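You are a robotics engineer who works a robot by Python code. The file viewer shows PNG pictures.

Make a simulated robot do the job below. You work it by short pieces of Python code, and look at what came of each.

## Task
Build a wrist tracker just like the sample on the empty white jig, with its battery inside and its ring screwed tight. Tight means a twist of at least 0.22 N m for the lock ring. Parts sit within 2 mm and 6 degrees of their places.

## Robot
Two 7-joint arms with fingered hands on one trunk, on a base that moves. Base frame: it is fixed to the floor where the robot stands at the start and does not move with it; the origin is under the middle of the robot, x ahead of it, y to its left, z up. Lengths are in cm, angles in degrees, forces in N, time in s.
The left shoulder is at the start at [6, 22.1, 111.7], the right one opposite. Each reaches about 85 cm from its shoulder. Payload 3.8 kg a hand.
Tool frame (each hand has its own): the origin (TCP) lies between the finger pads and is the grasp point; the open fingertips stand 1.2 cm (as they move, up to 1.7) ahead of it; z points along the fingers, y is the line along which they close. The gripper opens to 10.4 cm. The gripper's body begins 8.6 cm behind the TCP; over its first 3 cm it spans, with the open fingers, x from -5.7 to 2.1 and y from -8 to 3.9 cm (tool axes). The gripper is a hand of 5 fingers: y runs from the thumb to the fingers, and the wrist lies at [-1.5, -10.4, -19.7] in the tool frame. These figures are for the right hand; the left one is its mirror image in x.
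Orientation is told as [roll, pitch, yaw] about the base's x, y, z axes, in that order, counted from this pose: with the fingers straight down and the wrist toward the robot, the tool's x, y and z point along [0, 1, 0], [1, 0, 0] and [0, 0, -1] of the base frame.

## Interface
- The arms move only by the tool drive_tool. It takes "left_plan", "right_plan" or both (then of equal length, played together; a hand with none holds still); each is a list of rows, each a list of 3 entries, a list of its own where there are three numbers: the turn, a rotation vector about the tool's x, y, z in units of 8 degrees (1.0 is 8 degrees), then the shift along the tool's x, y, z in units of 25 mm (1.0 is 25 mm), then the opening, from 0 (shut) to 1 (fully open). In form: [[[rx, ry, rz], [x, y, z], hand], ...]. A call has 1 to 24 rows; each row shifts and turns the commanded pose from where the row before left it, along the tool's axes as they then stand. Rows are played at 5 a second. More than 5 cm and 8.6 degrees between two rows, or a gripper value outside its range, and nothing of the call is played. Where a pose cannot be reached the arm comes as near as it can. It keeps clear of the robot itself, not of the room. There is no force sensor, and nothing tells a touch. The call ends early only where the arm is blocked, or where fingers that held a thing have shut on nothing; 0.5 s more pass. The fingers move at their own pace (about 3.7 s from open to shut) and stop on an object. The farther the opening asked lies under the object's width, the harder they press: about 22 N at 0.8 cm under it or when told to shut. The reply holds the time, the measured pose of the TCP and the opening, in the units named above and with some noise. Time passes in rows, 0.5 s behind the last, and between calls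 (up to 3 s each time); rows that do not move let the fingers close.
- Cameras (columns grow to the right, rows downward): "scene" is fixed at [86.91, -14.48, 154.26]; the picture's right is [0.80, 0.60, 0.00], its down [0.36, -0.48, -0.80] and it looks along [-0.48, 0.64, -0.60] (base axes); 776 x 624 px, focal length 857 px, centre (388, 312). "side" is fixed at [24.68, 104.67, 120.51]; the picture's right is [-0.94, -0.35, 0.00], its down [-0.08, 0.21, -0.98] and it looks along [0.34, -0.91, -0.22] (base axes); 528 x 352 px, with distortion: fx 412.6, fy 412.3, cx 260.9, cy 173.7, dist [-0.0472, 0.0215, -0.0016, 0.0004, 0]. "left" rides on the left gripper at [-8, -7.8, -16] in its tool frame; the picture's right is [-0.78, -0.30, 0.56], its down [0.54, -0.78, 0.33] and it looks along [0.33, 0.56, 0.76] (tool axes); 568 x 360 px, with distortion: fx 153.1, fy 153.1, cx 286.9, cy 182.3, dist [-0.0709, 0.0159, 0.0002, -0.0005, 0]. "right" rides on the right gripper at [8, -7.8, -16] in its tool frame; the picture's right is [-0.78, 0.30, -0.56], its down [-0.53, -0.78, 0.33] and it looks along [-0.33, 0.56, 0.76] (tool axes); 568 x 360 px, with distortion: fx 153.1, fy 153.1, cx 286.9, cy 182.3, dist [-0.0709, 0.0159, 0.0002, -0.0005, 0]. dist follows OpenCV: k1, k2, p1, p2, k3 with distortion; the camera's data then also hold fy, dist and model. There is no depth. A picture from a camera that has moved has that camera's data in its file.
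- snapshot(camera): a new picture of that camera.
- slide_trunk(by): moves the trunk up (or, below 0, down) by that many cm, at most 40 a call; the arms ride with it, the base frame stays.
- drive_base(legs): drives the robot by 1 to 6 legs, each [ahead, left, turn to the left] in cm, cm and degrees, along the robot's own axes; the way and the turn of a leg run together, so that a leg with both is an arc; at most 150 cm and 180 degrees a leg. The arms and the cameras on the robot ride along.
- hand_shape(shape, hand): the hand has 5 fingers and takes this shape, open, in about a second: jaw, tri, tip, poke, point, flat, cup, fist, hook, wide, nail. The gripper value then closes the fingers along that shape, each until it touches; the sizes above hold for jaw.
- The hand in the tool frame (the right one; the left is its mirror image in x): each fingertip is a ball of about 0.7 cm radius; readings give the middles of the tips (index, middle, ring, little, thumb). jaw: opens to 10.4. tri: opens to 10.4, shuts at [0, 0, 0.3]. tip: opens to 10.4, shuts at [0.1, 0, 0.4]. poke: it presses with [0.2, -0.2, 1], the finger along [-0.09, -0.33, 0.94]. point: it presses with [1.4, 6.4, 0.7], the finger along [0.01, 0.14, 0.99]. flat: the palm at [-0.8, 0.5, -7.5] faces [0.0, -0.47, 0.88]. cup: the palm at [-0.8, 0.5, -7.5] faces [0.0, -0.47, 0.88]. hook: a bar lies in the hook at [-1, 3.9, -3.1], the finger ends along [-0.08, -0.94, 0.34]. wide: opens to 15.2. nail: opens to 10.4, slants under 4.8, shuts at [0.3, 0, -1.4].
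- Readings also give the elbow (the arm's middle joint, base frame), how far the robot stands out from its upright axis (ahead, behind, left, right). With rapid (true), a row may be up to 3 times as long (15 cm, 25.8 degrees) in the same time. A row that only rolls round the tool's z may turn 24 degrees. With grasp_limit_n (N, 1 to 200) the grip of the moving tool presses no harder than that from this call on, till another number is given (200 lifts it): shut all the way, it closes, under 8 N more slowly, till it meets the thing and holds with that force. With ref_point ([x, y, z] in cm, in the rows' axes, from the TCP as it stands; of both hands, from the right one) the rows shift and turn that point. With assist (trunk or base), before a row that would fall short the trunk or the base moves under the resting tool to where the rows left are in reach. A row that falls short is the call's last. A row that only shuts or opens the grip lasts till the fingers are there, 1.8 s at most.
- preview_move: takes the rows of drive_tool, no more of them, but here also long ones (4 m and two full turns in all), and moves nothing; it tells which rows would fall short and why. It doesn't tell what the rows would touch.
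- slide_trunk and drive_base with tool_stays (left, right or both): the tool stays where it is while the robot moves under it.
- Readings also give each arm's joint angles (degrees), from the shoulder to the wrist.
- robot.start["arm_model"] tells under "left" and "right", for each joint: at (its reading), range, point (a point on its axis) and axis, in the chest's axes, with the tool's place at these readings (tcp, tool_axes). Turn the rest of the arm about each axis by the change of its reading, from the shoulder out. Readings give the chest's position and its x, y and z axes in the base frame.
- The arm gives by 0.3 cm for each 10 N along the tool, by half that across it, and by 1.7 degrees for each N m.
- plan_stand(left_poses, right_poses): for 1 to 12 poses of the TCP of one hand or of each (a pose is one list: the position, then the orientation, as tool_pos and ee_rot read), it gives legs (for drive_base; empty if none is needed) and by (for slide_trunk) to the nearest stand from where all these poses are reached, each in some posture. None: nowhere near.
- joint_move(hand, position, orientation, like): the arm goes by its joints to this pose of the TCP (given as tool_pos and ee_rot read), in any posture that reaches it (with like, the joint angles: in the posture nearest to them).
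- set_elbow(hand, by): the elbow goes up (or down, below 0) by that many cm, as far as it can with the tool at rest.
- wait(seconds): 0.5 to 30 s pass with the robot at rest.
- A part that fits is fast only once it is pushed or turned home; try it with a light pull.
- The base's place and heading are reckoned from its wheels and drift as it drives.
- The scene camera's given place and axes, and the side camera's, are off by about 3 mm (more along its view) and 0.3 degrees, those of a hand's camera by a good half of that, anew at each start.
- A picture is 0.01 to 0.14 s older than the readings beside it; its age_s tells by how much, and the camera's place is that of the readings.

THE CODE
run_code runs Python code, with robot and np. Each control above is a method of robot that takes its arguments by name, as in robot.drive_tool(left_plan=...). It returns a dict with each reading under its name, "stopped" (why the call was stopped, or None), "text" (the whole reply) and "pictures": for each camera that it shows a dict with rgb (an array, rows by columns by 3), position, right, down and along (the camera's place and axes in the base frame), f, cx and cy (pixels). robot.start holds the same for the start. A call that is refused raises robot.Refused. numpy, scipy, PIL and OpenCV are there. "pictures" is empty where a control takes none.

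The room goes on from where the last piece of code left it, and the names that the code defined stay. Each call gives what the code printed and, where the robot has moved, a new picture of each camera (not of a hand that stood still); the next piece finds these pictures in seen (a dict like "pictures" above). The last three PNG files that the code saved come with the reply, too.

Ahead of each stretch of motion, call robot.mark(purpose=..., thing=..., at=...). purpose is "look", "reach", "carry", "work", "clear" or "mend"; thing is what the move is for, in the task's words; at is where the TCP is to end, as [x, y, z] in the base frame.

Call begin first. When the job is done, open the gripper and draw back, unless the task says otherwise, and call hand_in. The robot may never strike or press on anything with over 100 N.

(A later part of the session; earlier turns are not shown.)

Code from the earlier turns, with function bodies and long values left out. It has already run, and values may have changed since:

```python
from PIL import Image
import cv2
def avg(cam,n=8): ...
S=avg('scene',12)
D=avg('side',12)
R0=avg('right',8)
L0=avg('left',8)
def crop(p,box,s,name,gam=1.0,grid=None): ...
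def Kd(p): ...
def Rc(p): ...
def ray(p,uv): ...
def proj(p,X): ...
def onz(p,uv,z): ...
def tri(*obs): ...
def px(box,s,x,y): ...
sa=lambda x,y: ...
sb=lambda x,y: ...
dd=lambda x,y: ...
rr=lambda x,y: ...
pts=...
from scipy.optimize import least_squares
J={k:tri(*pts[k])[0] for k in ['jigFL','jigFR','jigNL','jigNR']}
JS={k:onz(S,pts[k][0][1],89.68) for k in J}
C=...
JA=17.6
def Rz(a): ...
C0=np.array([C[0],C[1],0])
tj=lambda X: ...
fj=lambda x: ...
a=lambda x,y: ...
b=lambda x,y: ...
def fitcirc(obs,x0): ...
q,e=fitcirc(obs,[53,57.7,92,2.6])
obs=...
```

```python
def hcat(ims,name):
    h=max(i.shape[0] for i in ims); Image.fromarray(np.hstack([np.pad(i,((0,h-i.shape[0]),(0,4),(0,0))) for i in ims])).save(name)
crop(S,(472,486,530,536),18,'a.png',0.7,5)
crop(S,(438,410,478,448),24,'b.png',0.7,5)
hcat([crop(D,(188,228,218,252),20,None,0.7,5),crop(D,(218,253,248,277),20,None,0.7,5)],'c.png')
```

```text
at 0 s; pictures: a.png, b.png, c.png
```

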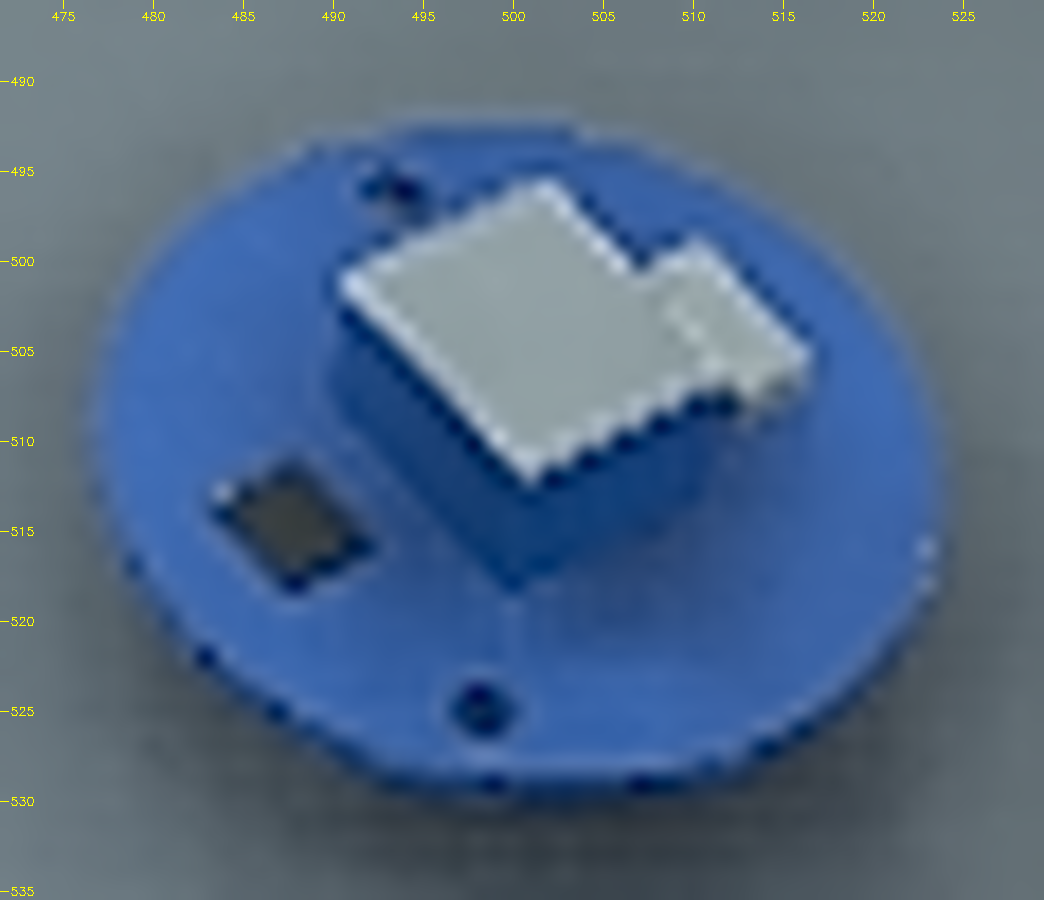

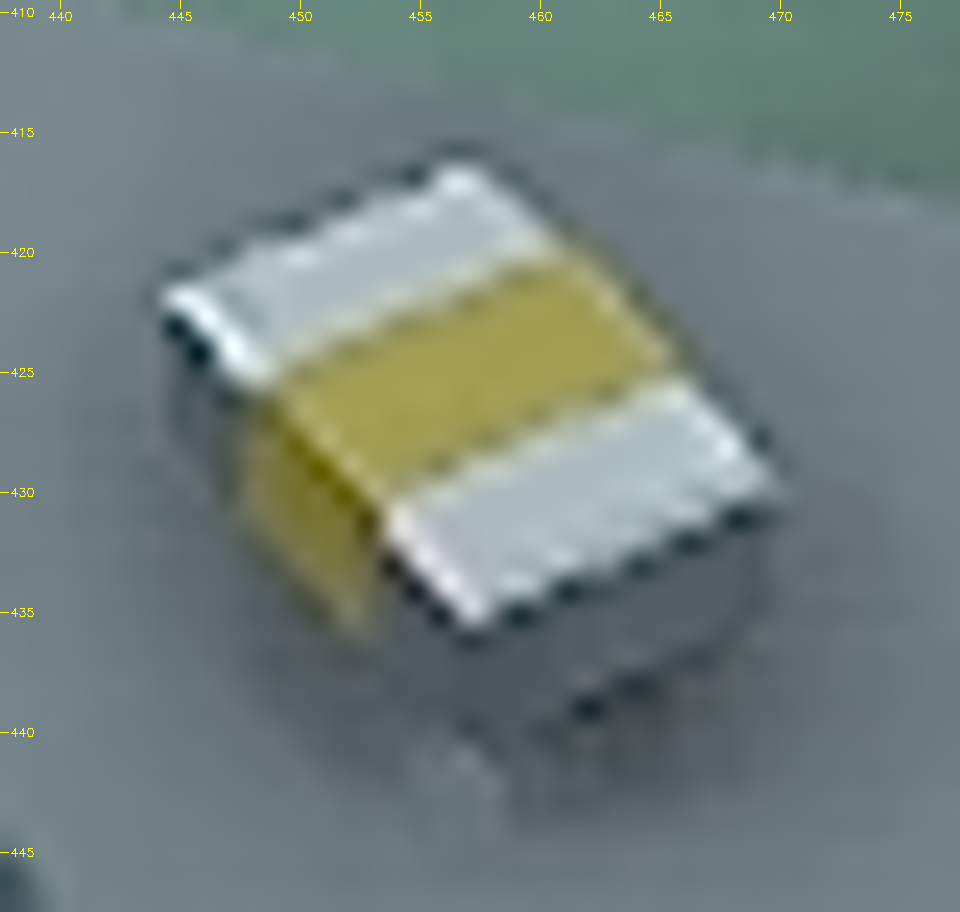

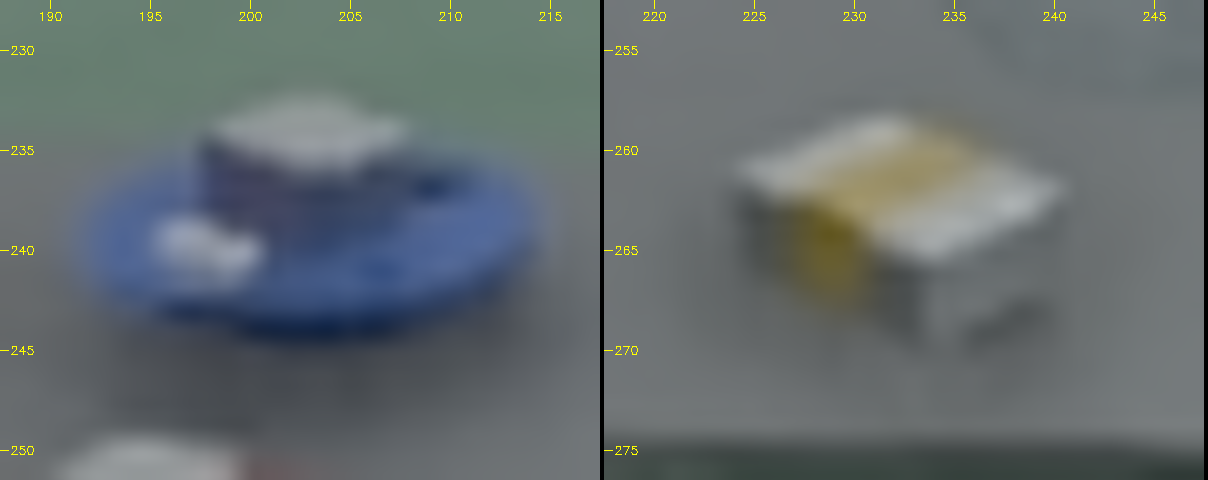

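```python
a=lambda x,y:px((472,486),18,x,y); b=lambda x,y:px((438,410),24,x,y)
def rect(p,cs,z):
    X=np.array([onz(p,c,z) for c in cs]); c=X.mean(0)
    e1=(X[1]-X[0]+X[2]-X[3])/2; e2=(X[3]-X[0]+X[2]-X[1])/2
    print('c',c,'e1',np.linalg.norm(e1).round(2),np.degrees(np.arctan2(e1[1],e1[0])).round(1),'e2',np.linalg.norm(e2).round(2),np.degrees(np.arctan2(e2[1],e2[0])).round(1)); return X
Xb=rect(S,[a(328,280),a(548,172),a(735,378),a(528,490)],90.54)
for z in (89.5,89.6,89.7,89.8): print(z,onz(S,a(514,595),z),Xb[3])
circ=[(92,420),(130,280),(250,175),(400,125),(560,122),(720,175),(860,275),(940,440),(920,590),(800,715),(620,775),(420,765),(250,680),(140,555)]
for z in (89.6,89.7,89.8):
    X=np.array([onz(S,a(*c),z) for c in circ]); s=least_squares(lambda q:np.hypot(*(X[:,:2]-q[:2]).T)-q[2],[62,36,2]); c=s.x
    print(z,c,np.abs(s.fun).max())
    for h in [(393,190),(482,709),(293,526)]:
        H=onz(S,a(*h),z); d=H[:2]-c[:2]; print('   ',H,np.hypot(*d).round(2),np.degrees(np.arctan2(d[1],d[0])).round(1))
Xt=rect(S,[b(152,292),b(470,155),b(785,485),b(470,635)],89.4)
rect(R0,[rr(85,452),rr(262,431),rr(315,485),rr(150,507)],89.4)
for z in (88.3,88.4,88.5): print(z,onz(S,b(362,640),z),onz(S,b(378,505),89.4))
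crop(S,(545,490,625,560),13,'a.png',0.7,5)
crop(S,(392,430,452,488),16,'b.png',1.0,5)
hcat([crop(D,(142,228,182,256),15,None,0.7,5),crop(D,(228,232,268,260),15,None,1,5)],'c.png')
```

```text
c [62.737 36.239 90.54 ] e1 1.43 68.5 e2 1.68 -21.8
89.5 [63.189 35.421 89.5  ] [63.27 35.27 90.54]
89.6 [63.226 35.343 89.6  ] [63.27 35.27 90.54]
89.7 [63.263 35.266 89.7  ] [63.27 35.27 90.54]
89.8 [63.299 35.189 89.8  ] [63.27 35.27 90.54]
89.6 [62.709 36.266  2.27 ] 0.03584048625931002
    [61.26  37.374 89.6  ] 1.82 142.6
    [63.481 34.584 89.6  ] 1.85 -65.4
    [62.04  35.044 89.6  ] 1.39 -118.7
89.7 [62.746 36.187  2.266] 0.0357850571122742
    [61.3   37.294 89.7  ] 1.82 142.6
    [63.517 34.508 89.7  ] 1.85 -65.4
    [62.079 34.967 89.7  ] 1.39 -118.7
89.8 [62.784 36.109  2.263] 0.035729627964860455
    [61.34  37.214 89.8  ] 1.82 142.6
    [63.553 34.432 89.8  ] 1.85 -65.4
    [62.117 34.891 89.8  ] 1.39 -118.7
c [52.93  43.705 89.4  ] e1 1.74 68.4 e2 2.51 -22.6
c [53.072 43.561 89.4  ] e1 2.38 -22.3 e2 1.81 -113.6
88.3 [52.844 43.055 88.3  ] [53.005 42.848 89.4  ]
88.4 [52.896 42.967 88.4  ] [53.005 42.848 89.4  ]
88.5 [52.947 42.88  88.5  ] [53.005 42.848 89.4  ]
at 0 s; pictures: a.png, b.png, c.png
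```

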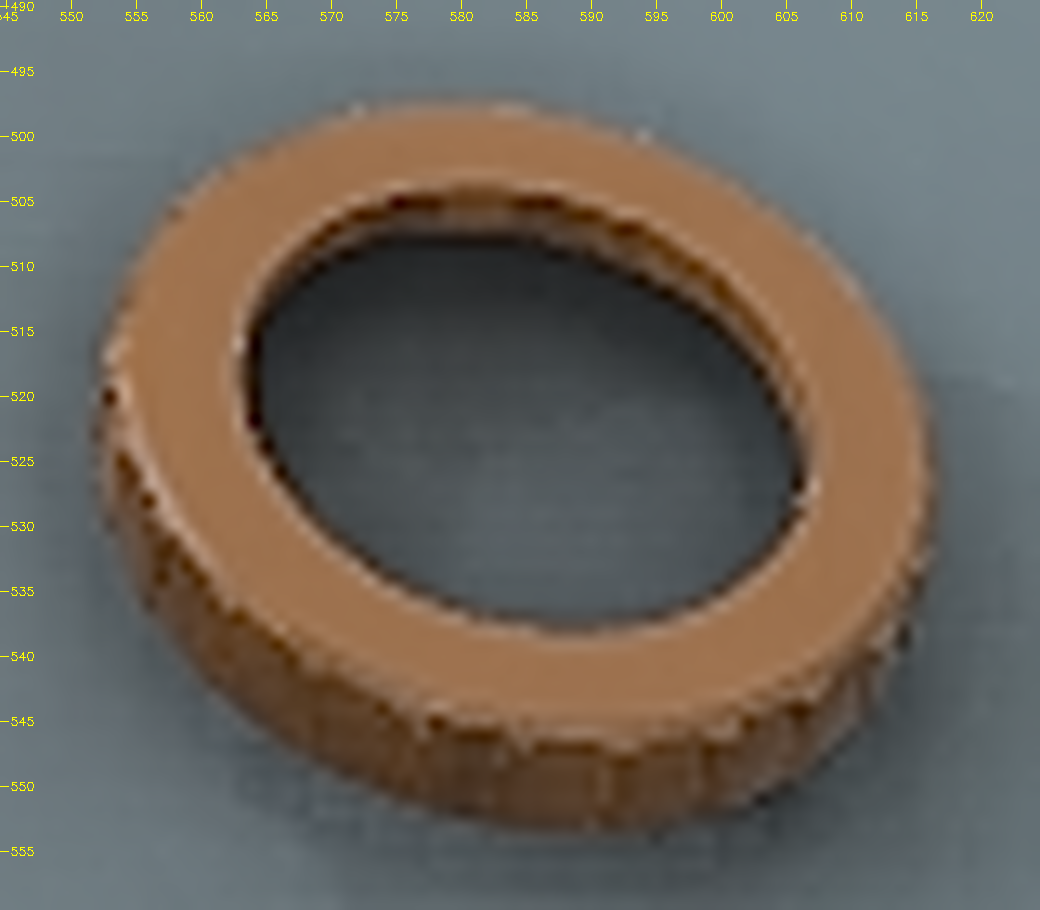

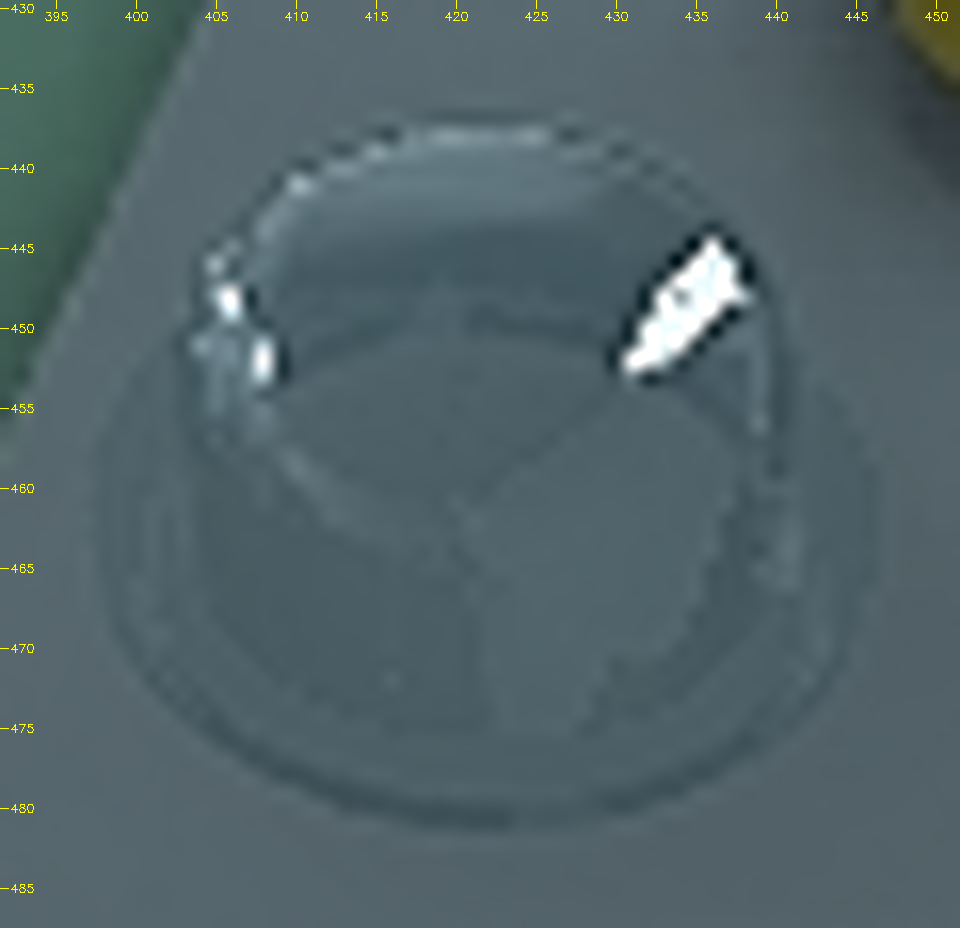

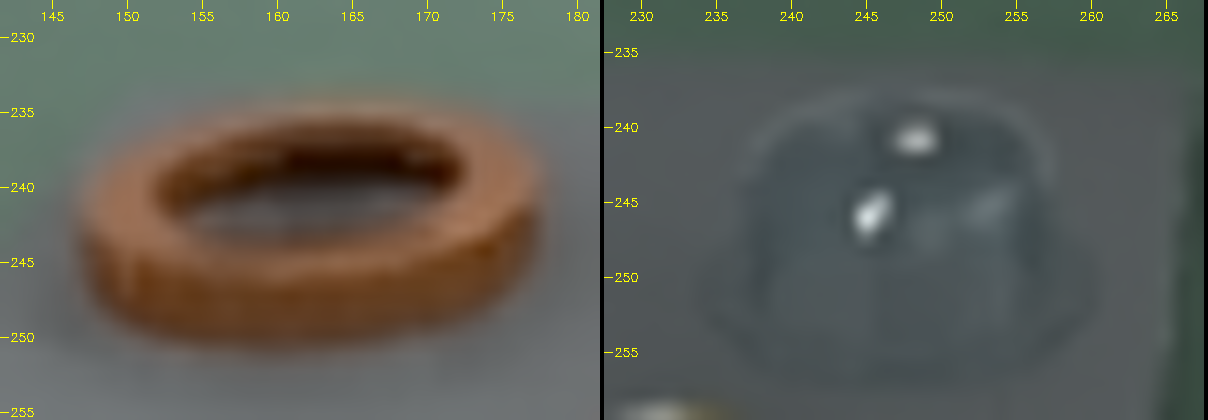

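```python
from scipy.spatial.transform import Rotation as Ro, Slerp
def circ_on(p,uvs,z):
    X=np.array([onz(p,c,z) for c in uvs]); s=least_squares(lambda q:np.hypot(*(X[:,:2]-q[:2]).T)-q[2],[*X.mean(0)[:2],2]); return s.x,np.abs(s.fun).max().round(2)
a=lambda x,y:px((545,490),13,x,y); b=lambda x,y:px((392,430),16,x,y)
print('ring out',circ_on(S,[a(*c) for c in [(103,350),(175,205),(350,108),(480,100),(650,135),(810,235),(910,370),(932,490),(890,630),(770,715),(600,745),(430,720),(280,640),(150,510)]],89.64))
print('ring in',circ_on(S,[a(*c) for c in [(244,360),(290,250),(400,197),(500,190),(640,225),(760,315),(810,440),(770,560),(660,620),(560,630),(420,590),(290,485)]],89.64))
print('dome fl',circ_on(S,[b(*c) for c in [(95,520),(125,400),(170,345),(830,400),(878,530),(835,670),(700,785),(500,822),(300,780),(150,665)]],88.55))
a=lambda x,y:px((545,228),14,x,y)
for z in (92.6,92.8,93.0): print('sample ring',z,circ_on(S,[a(*c) for c in [(147,350),(190,268),(280,225),(720,295),(785,400),(740,485),(620,530),(480,532),(330,495),(200,425)]],z))
a=lambda x,y:px((510,195),7,x,y)
rect(S,[a(255,350),a(750,430),a(680,768),a(140,668)],89.68)
R00=np.array([[0,1,0],[1,0,0],[0,0,-1.]])
def Rtool(rpy): return Ro.from_euler('xyz',rpy,degrees=True).as_matrix()@R00
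def rpy_of(R): return Ro.from_matrix(R@R00.T).as_euler('xyz',degrees=True)
r=robot.snapshot(camera='left'); print(r['text']); print(r.keys())
def rows_from(p,R,poses):
    rows=[]
    for (q,Q,g) in poses:
        rows.append([list(np.degrees(Ro.from_matrix(R.T@Q).as_rotvec())/8),list(R.T@(np.array(q)-p)/2.5),float(g)]); p=np.array(q,float);R=Q
    return rows
p0=np.array(robot.start['left_tool_pos']);Rr=Rtool(robot.start['left_ee_rot'])
W=[([53,43.6,93],68),([53,43.6,89.6],68),([53,57.7,96],17.6),([53,57.7,92],17.6),([62.7,36.2,95],68),([62.7,36.2,91],68),([53,57.7,96],17.6),([52.5,37.5,91],20),([69.9,39.9,94],20),([69.9,39.9,89.5],20),([53,57.7,96],60),([53,57.7,93],90),([53,57.7,93],120),([53,57.7,93],60),([53,57.7,93],0),([53,57.7,93],-30),([53,57.7,93],-60),([53,57.7,93],-90)]
print(robot.preview_move(left_plan=rows_from(p0,Rr,[(q,Rtool([0,0,y]),1) for q,y in W]))['text'])
```

```text
ring out (array([69.864, 39.832,  2.989]), np.float64(0.04))
ring in (array([69.871, 39.942,  2.045]), np.float64(0.04))
dome fl (array([52.496, 37.73 ,  2.563]), np.float64(0.04))
sample ring 92.6 (array([49.759, 77.91 ,  2.932]), np.float64(0.11))
sample ring 92.8 (array([49.88 , 77.61 ,  2.923]), np.float64(0.11))
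sample ring 93.0 (array([50.   , 77.31 ,  2.913]), np.float64(0.11))
c [49.772 77.676 89.68 ] e1 9.91 18.5 e2 11.91 -71.8
taken
dict_keys(['stopped', 'text', 'taken', 'pictures'])
left hand would fall short: row 18 (row 18: joint 1, 5 at its end (1 is at the shoulder); short by 0.2 cm and 31.0 degrees; no clear posture reaches the last pose from here; it does with the base 7.1 cm ahead and 7.1 to the left; it does with the tool turned by [21.0, -21.0, 0.0] degrees about the base axes; with assist the robot looks for a place from which the rows are in reach)
left fingertips at the last pose, as now bent (base frame): [[52.3, 52.0, 92.7], [54.0, 51.9, 92.6], [55.7, 51.8, 93.0], [57.2, 52.1, 94.9], [52.9, 63.7, 92.8]]
at 0 s; pictures: scene, side
```

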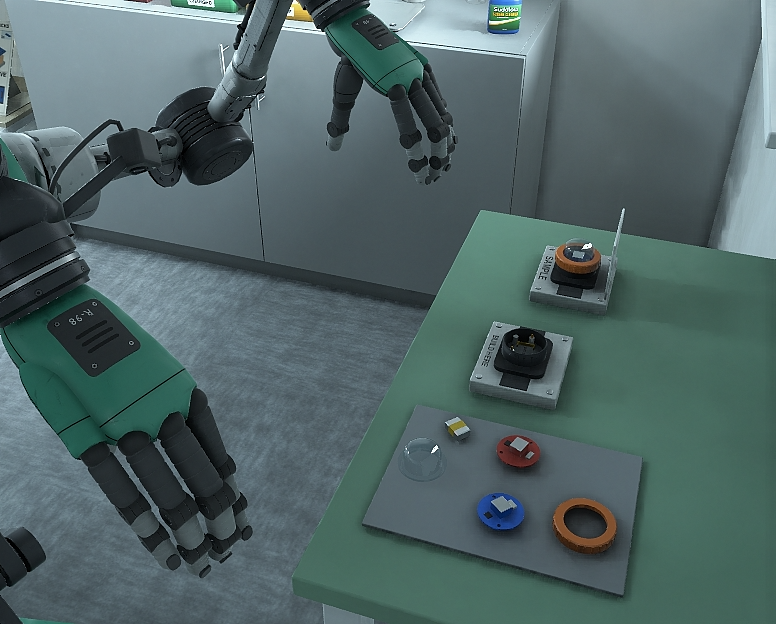

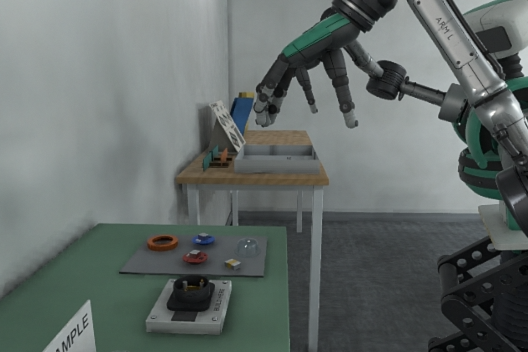

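```python
class St: pass
st=St(); st.p=np.array(robot.start['left_tool_pos'],float); st.R=Rtool([0,0,0]); st.g=1.0; st.last=None
def show(r):
    st.last=r
    print('t',r.get('time_s'),'stop',r['stopped'],'pos',r['left_tool_pos'],'rot',r['left_ee_rot'],'w',r['left_gripper_width'],'| cmd',st.p.round(2),rpy_of(st.R).round(1),round(st.g*10.4,2))
    print('  tips',r['left_fingertips'],'q',r['left_joint angles'],'base',r['robot x, y, heading'],'chest',r['chest position'])
def play(poses,**kw):
    r=None
    for i in range(0,len(poses),24):
        ch=poses[i:i+24]
        r=robot.drive_tool(left_plan=rows_from(st.p,st.R,ch),**kw)
        st.p=np.array(ch[-1][0],float); st.R=ch[-1][1]; st.g=ch[-1][2]
        if r['stopped']: print(r['text']); break
    show(r); return r
def seg(p0,R0_,g0,p1,R1,g1,n,ease=True,ctrl=None):
    out=[]; sl=Slerp([0,1],Ro.from_matrix([R0_,R1])); p0=np.array(p0,float);p1=np.array(p1,float)
    for i in range(1,n+1):
        t=i/n; s=(0.5*t+0.5*(3*t*t-2*t**3)) if ease else t
        if ctrl is None: p=p0+(p1-p0)*s
        else:
            c1,c2=[np.array(c,float) for c in ctrl]; p=(1-s)**3*p0+3*(1-s)**2*s*c1+3*(1-s)*s*s*c2+s**3*p1
        out.append((p,sl(s).as_matrix(),g0+(g1-g0)*t))
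    return out
def to(p,rpy=None,w=None,n=5,ctrl=None,ease=True):
    return seg(st.p,st.R,st.g,p,st.R if rpy is None else Rtool(rpy),st.g if w is None else w/10.4,n,ease,ctrl)
robot.mark(purpose='reach',thing='battery',at=[52.95,43.63,89.6])
r=robot.hand_shape(shape='tip',hand='left'); show(r)
```

```text
t 0.9 stop None pos [39.01, 48.15, 115.21] rot [-0.1, 0.0, 0.0] w 10.35 | cmd [ 39.02  48.15 115.2 ] [0. 0. 0.] 10.4
  tips [[-0.1, 5.82, 0.37], [0.91, -0.49, -4.14], [2.47, -0.81, -5.08], [3.59, -0.89, -5.6], [-0.02, -5.94, 0.2]] q [24.5, 78.0, 38.9, 105.0, 83.1, -108.1, 7.7] base [-0.12, 0.21, -0.1] chest [2.11, -0.06, 112.42]
at 1 s; pictures: scene, side
```

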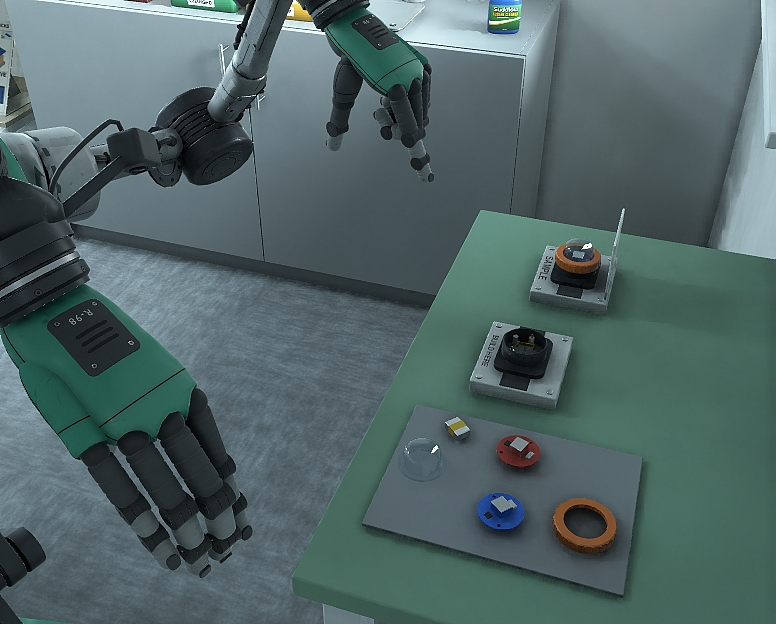

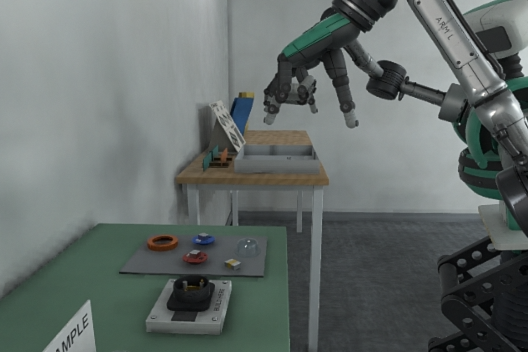

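```python
def tipsW(r=None):
    r=r or st.last; R=Rtool(r['left_ee_rot']); return np.array(r['left_tool_pos'])+np.array(r['left_fingertips'])@R.T
def view(p,X,half,s,gam=0.7,marks=(),balls=(),lines=(),grid=10):
    c=proj(p,X)[0]; H,Wd=p['rgb'].shape[:2]
    hx,hy=(half,half) if np.isscalar(half) else half
    box=(max(0,int(c[0]-hx)),max(0,int(c[1]-hy)),min(Wd,int(c[0]+hx)),min(H,int(c[1]+hy)))
    a=crop(p,box,s,None,gam,grid)
    T=lambda uv:tuple(int(round(v*16)) for v in ((np.array(uv)-box[:2]+.5)*s-.5))
    for m in marks:
        cv2.circle(a,T(proj(p,m)[0]),32,(255,0,0),-1,cv2.LINE_AA,4)
    for m,rad in balls:
        m=np.array(m); d=m-p['position']; d/=np.linalg.norm(d); e=np.cross(d,[0,0,1]); e/=np.linalg.norm(e); f=np.cross(d,e)
        L=[m+rad*(np.cos(t)*e+np.sin(t)*f) for t in np.linspace(0,2*np.pi,40)]
        cv2.polylines(a,[np.array([T(u) for u in proj(p,L)])],False,(255,0,0),1,cv2.LINE_AA,4)
    for L in lines:
        cv2.polylines(a,[np.array([T(u) for u in proj(p,L)])],False,(255,0,255),1,cv2.LINE_AA,4)
    print('box',box,'s',s)
    return a
CAL=[dict(S=avg('scene',4),D=avg('side',4),r=st.last)]
BAT=np.array([52.96,43.63,89.4])
r=play(to([BAT[0],BAT[1],92.5],[0,0,68],2.8,n=16,ctrl=[[45,46,109],[53,43.6,101]]))
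def look(n=6,left=True):
    global S1,D1,L1
    S1=avg('scene',n);D1=avg('side',n)
    if left: L1=avg('left',n)
    CAL.append(dict(S=S1,D=D1,L=L1,r=st.last))
look()
T=tipsW(); bl=[(T[0],.7),(T[4],.7)]
Image.fromarray(view(S1,st.p,55,9,balls=bl)).save('a.png')
Image.fromarray(view(D1,st.p,35,14,balls=bl)).save('b.png')
Image.fromarray(view(L1,st.p,45,11,balls=bl,marks=[BAT])).save('c.png')
```

```text
t 4.6 stop None pos [52.75, 43.83, 92.45] rot [0.2, 0.1, 68.1] w 2.74 | cmd [52.96 43.63 92.5 ] [ 0.  0. 68.] 2.8
  tips [[-0.13, 1.15, 0.06], [0.93, -0.43, -4.86], [2.47, -0.69, -5.7], [3.68, -0.78, -6.35], [-0.03, -1.28, -0.02]] q [-27.0, 125.0, 22.6, 102.7, 75.9, -73.7, 107.2] base [-0.12, 0.21, -0.1] chest [2.13, -0.08, 112.42]
box (403, 349, 513, 459) s 9
box (196, 210, 266, 280) s 14
box (247, 164, 337, 254) s 11
at 5 s; pictures: scene, left, side, a.png, b.png, c.png
```

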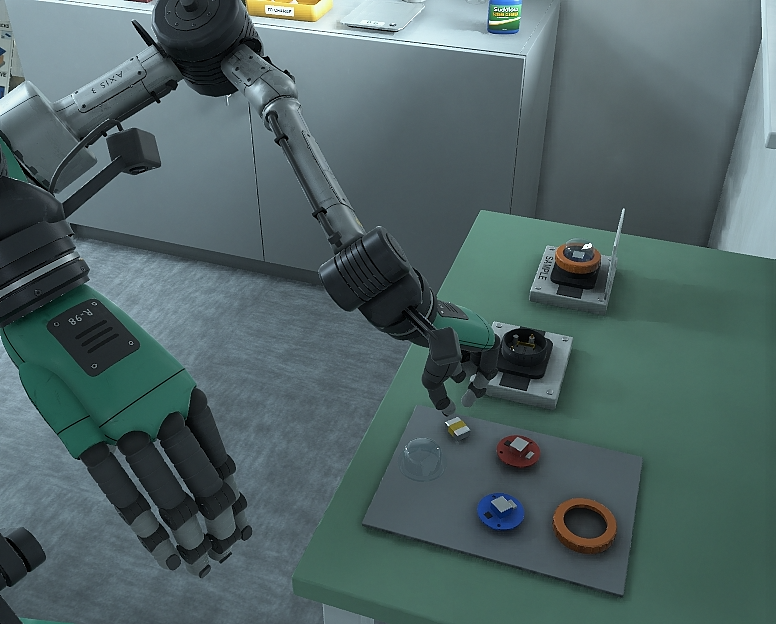

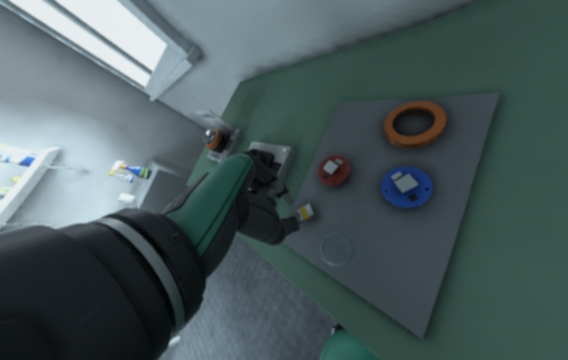

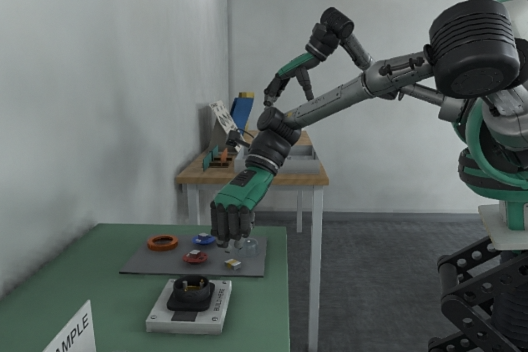

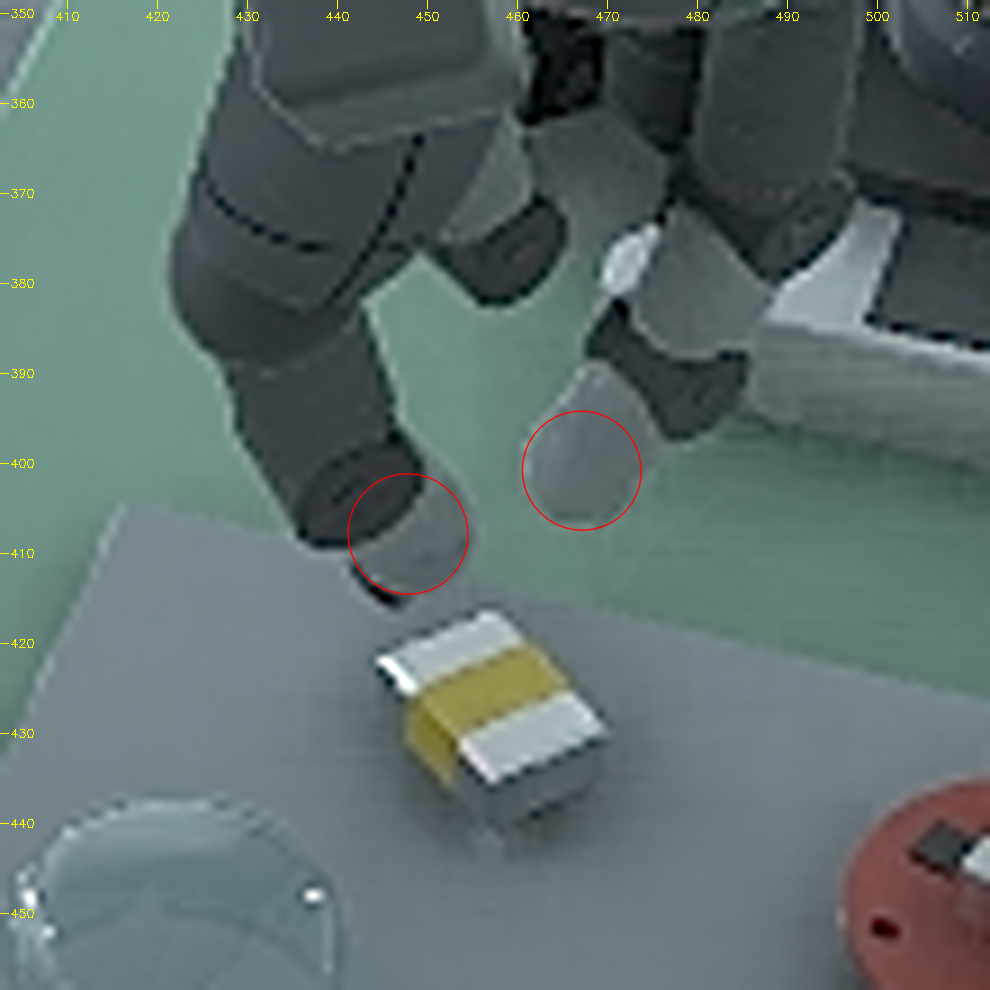

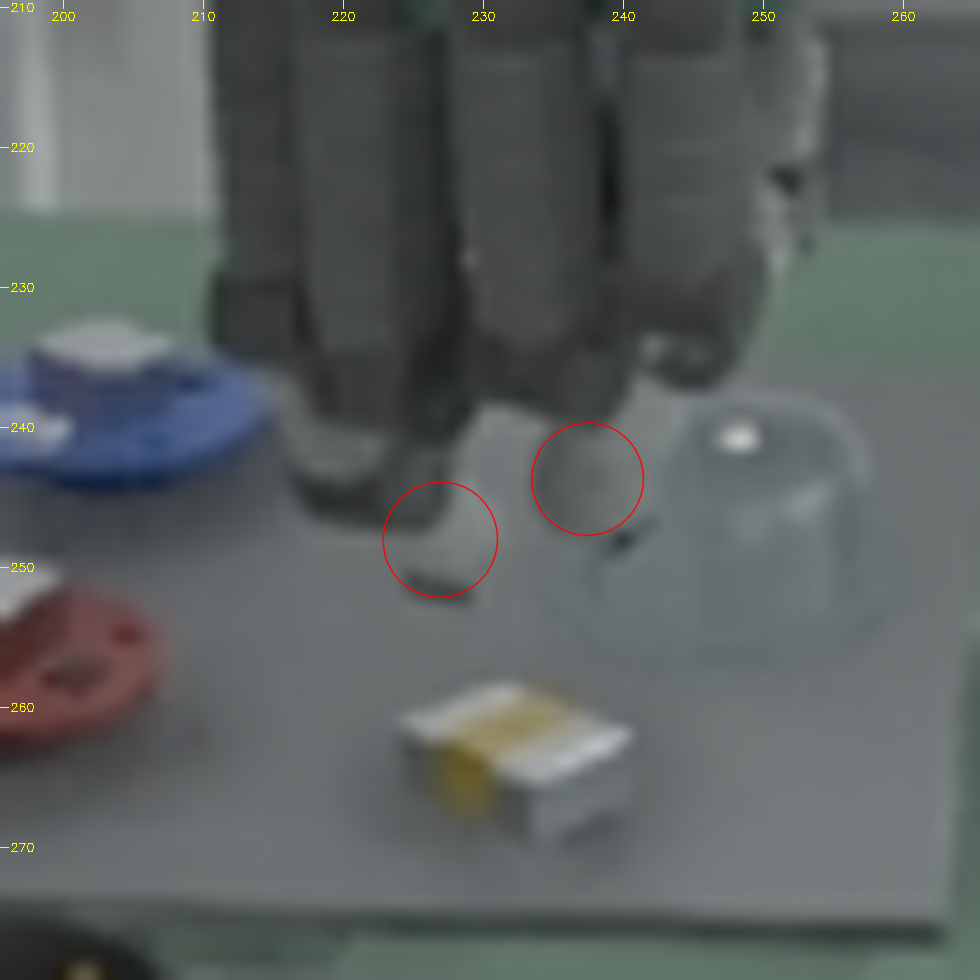

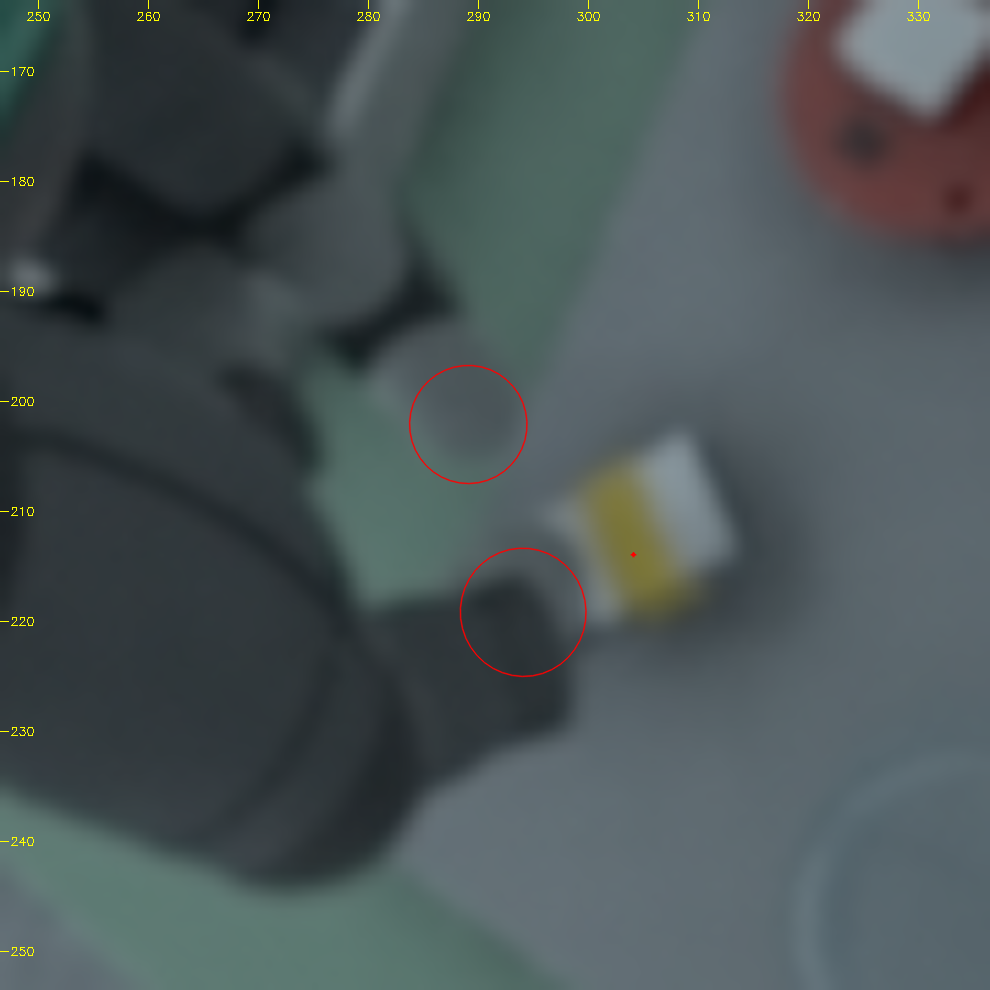

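```python
print(st.last['text'])
Rm=Rtool(st.last['left_ee_rot']); print(Rm.T@(L1['position']-st.last['left_tool_pos']), R00.T@(L0['position']-robot.start['left_tool_pos']))
AM=robot.start['arm_model']['left']
def fk(q,r=None):
    r=r or st.last
    M=np.eye(4)
    for a0,qq,pt,ax in zip(AM['at'],q,AM['point'],AM['axis']):
        Rj=Ro.from_rotvec(np.radians(qq-a0)*np.array(ax)/np.linalg.norm(ax)).as_matrix(); A=np.eye(4);A[:3,:3]=Rj;A[:3,3]=np.array(pt)-Rj@pt; M=M@A
    Cx=np.array(r['chest axes']).T
    return Cx@(M[:3,:3]@AM['tcp']+M[:3,3])+r['chest position'], Cx@M[:3,:3]@np.array(AM['tool_axes']).T
p,Rk=fk(st.last['left_joint angles']); print(p,rpy_of(Rk))
c=CAL[0]; T0=tipsW(c['r'])
Image.fromarray(view(c['D'],[38,48,119],55,9,balls=[(T0[0],.7),(T0[4],.7)])).save('a.png')
Image.fromarray(view(S1,st.p+[0,0,1],40,13,gam=0.6)).save('b.png')
crop(L1,(280,85,505,340),4,'c.png',0.7,10);
```

```text
time_s: 4.6
left_tool_pos: [52.75, 43.83, 92.45]
left_ee_rot: [0.2, 0.1, 68.1]
left_gripper_width: 2.74
left_shape: tip
left_fingertips: [[-0.13, 1.15, 0.06], [0.93, -0.43, -4.86], [2.47, -0.69, -5.7], [3.68, -0.78, -6.35], [-0.03, -1.28, -0.02]]
left_joint angles: [-27.0, 125.0, 22.6, 102.7, 75.9, -73.7, 107.2]
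left_elbow: [18.81, 45.44, 123.88]
right_tool_pos: [53.94, 6.1, 113.68]
right_ee_rot: [0.1, 0.0, -0.1]
right_gripper_width: 10.39
right_shape: jaw
right_fingertips: [[0.57, 5.73, 0.32], [-1.13, 5.88, 0.42], [-2.75, 5.84, 0.0], [-4.25, 5.64, -1.89], [0.04, -5.91, 0.18]]
right_joint angles: [115.7, 9.4, -72.2, 81.3, -113.3, 99.9, -113.4]
right_elbow: [33.85, -24.19, 120.5]
left joints allow a turn about the tool's z of: [200.0, -110.0]
trunk travel left (down, up): [-19.8, 25.8]
robot x, y, heading: [-0.12, 0.21, -0.1]
stands out: [61.6, 31.6, 53.1, 31.1]
chest position: [2.13, -0.08, 112.42]
chest axes: [[0.9846, 0.0, -0.1748], [0.0, 1.0, 0.0], [0.1748, 0.0, 0.9846]]
[ -8.036  -7.854 -16.234] [ -7.8   -7.94 -16.18]
[52.798 43.651 92.514] [ 0.23   0.176 68.165]
box (259, 36, 369, 146) s 9
box (418, 357, 498, 437) s 13
at 5 s; pictures: a.png, b.png, c.png
```

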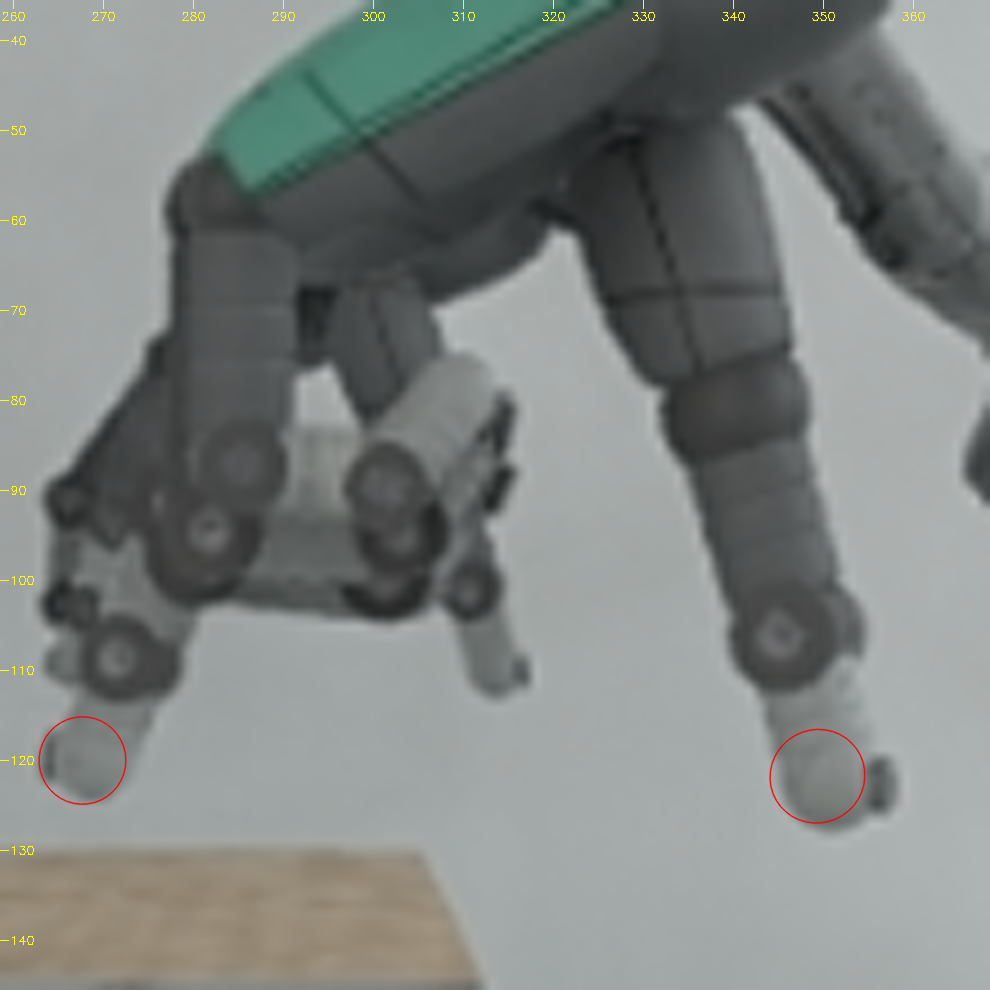

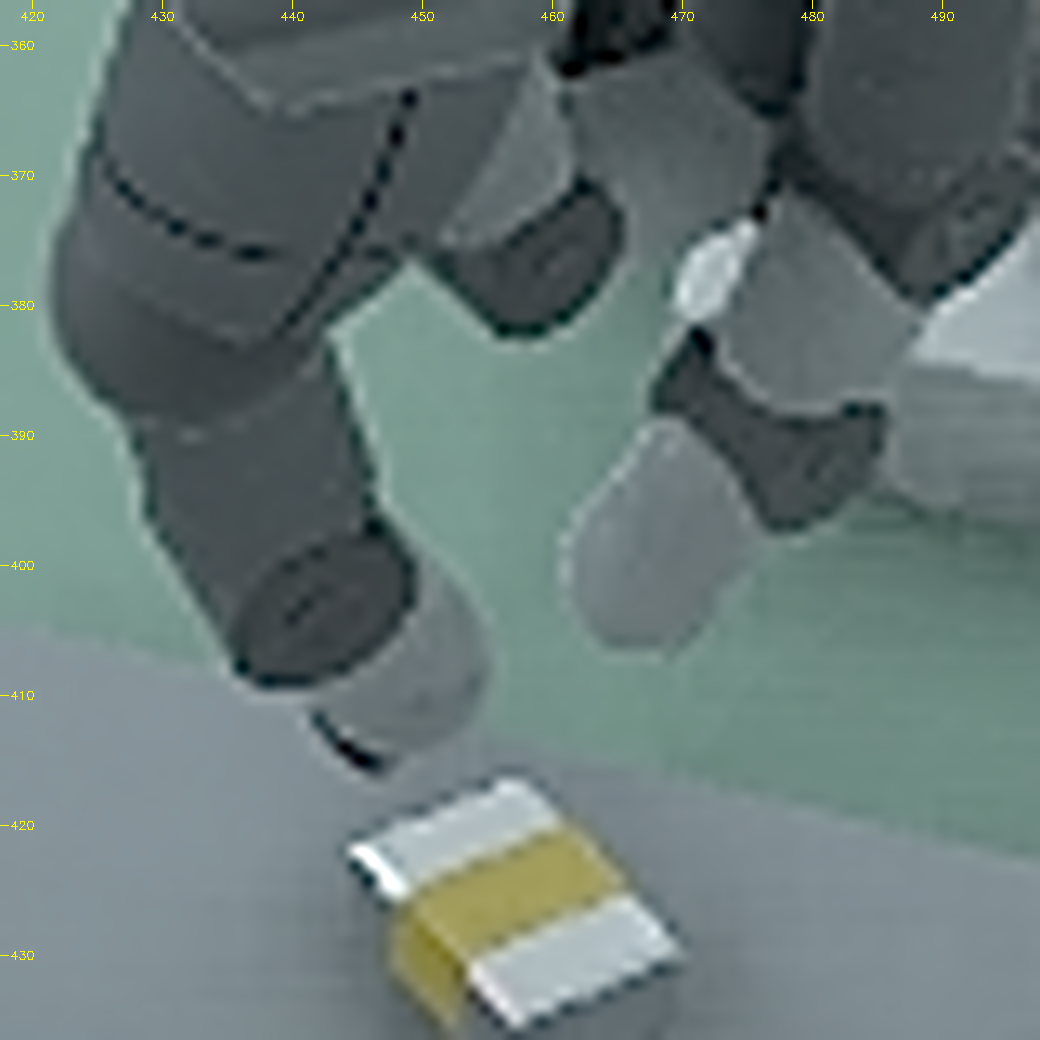

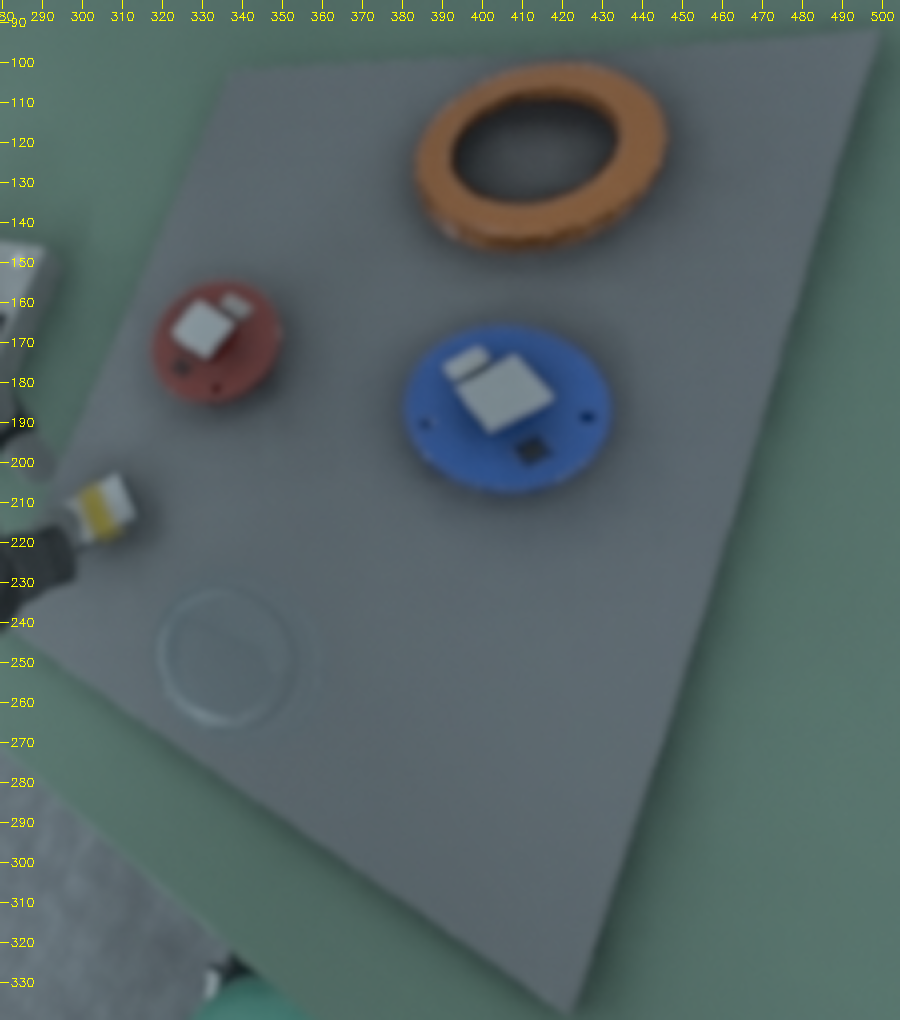

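```python
show(robot.wait(seconds=0.5)); look()
Rm=Rtool(st.last['left_ee_rot']); print(Rm.T@(L1['position']-st.last['left_tool_pos']), Rc(L1)@Rm, Rc(L0)@Rtool(robot.start['left_ee_rot']))
T=tipsW(); bl=[(T[0],.7),(T[4],.7)]
hcat([view(S1,st.p,35,8,balls=bl),view(D1,st.p,23,12,balls=bl),view(L1,st.p,28,10,balls=bl,marks=[BAT])],'a.png')
for g in (0.3,0.4):
    print(robot.preview_move(left_plan=[[[0,0,0],[0,0,0],g]])['text'])
```

```text
t 5.1 stop None pos [52.79, 43.85, 92.43] rot [0.2, 0.2, 68.1] w 2.53 | cmd [52.96 43.63 92.5 ] [ 0.  0. 68.] 2.8
  tips [[-0.04, 2.12, 0.36], [0.89, -0.43, -4.7], [2.58, -0.66, -5.56], [3.6, -0.79, -6.23], [0.04, -2.08, 0.23]] q [-27.0, 125.1, 22.6, 102.6, 75.9, -73.6, 107.1] base [-0.12, 0.21, -0.1] chest [2.12, -0.07, 112.42]
[ -8.022  -7.899 -16.221] [[-0.776 -0.295  0.557]
 [ 0.534 -0.778  0.332]
 [ 0.336  0.555  0.761]] [[-0.776 -0.297  0.557]
 [ 0.534 -0.778  0.331]
 [ 0.335  0.554  0.762]]
box (423, 369, 493, 439) s 8
box (208, 222, 254, 268) s 12
box (264, 182, 320, 238) s 10
every row is in reach
left fingertips at the last pose, as now bent (base frame): [[53.6, 45.7, 92.1], [51.9, 43.7, 97.2], [50.3, 44.0, 98.0], [49.2, 44.3, 98.7], [52.1, 41.8, 92.2]]
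every row is in reach
left fingertips at the last pose, as now bent (base frame): [[53.6, 45.7, 92.1], [51.9, 43.7, 97.2], [50.3, 44.0, 98.0], [49.2, 44.3, 98.7], [52.1, 41.8, 92.2]]
at 5 s; pictures: scene, side, a.png
```

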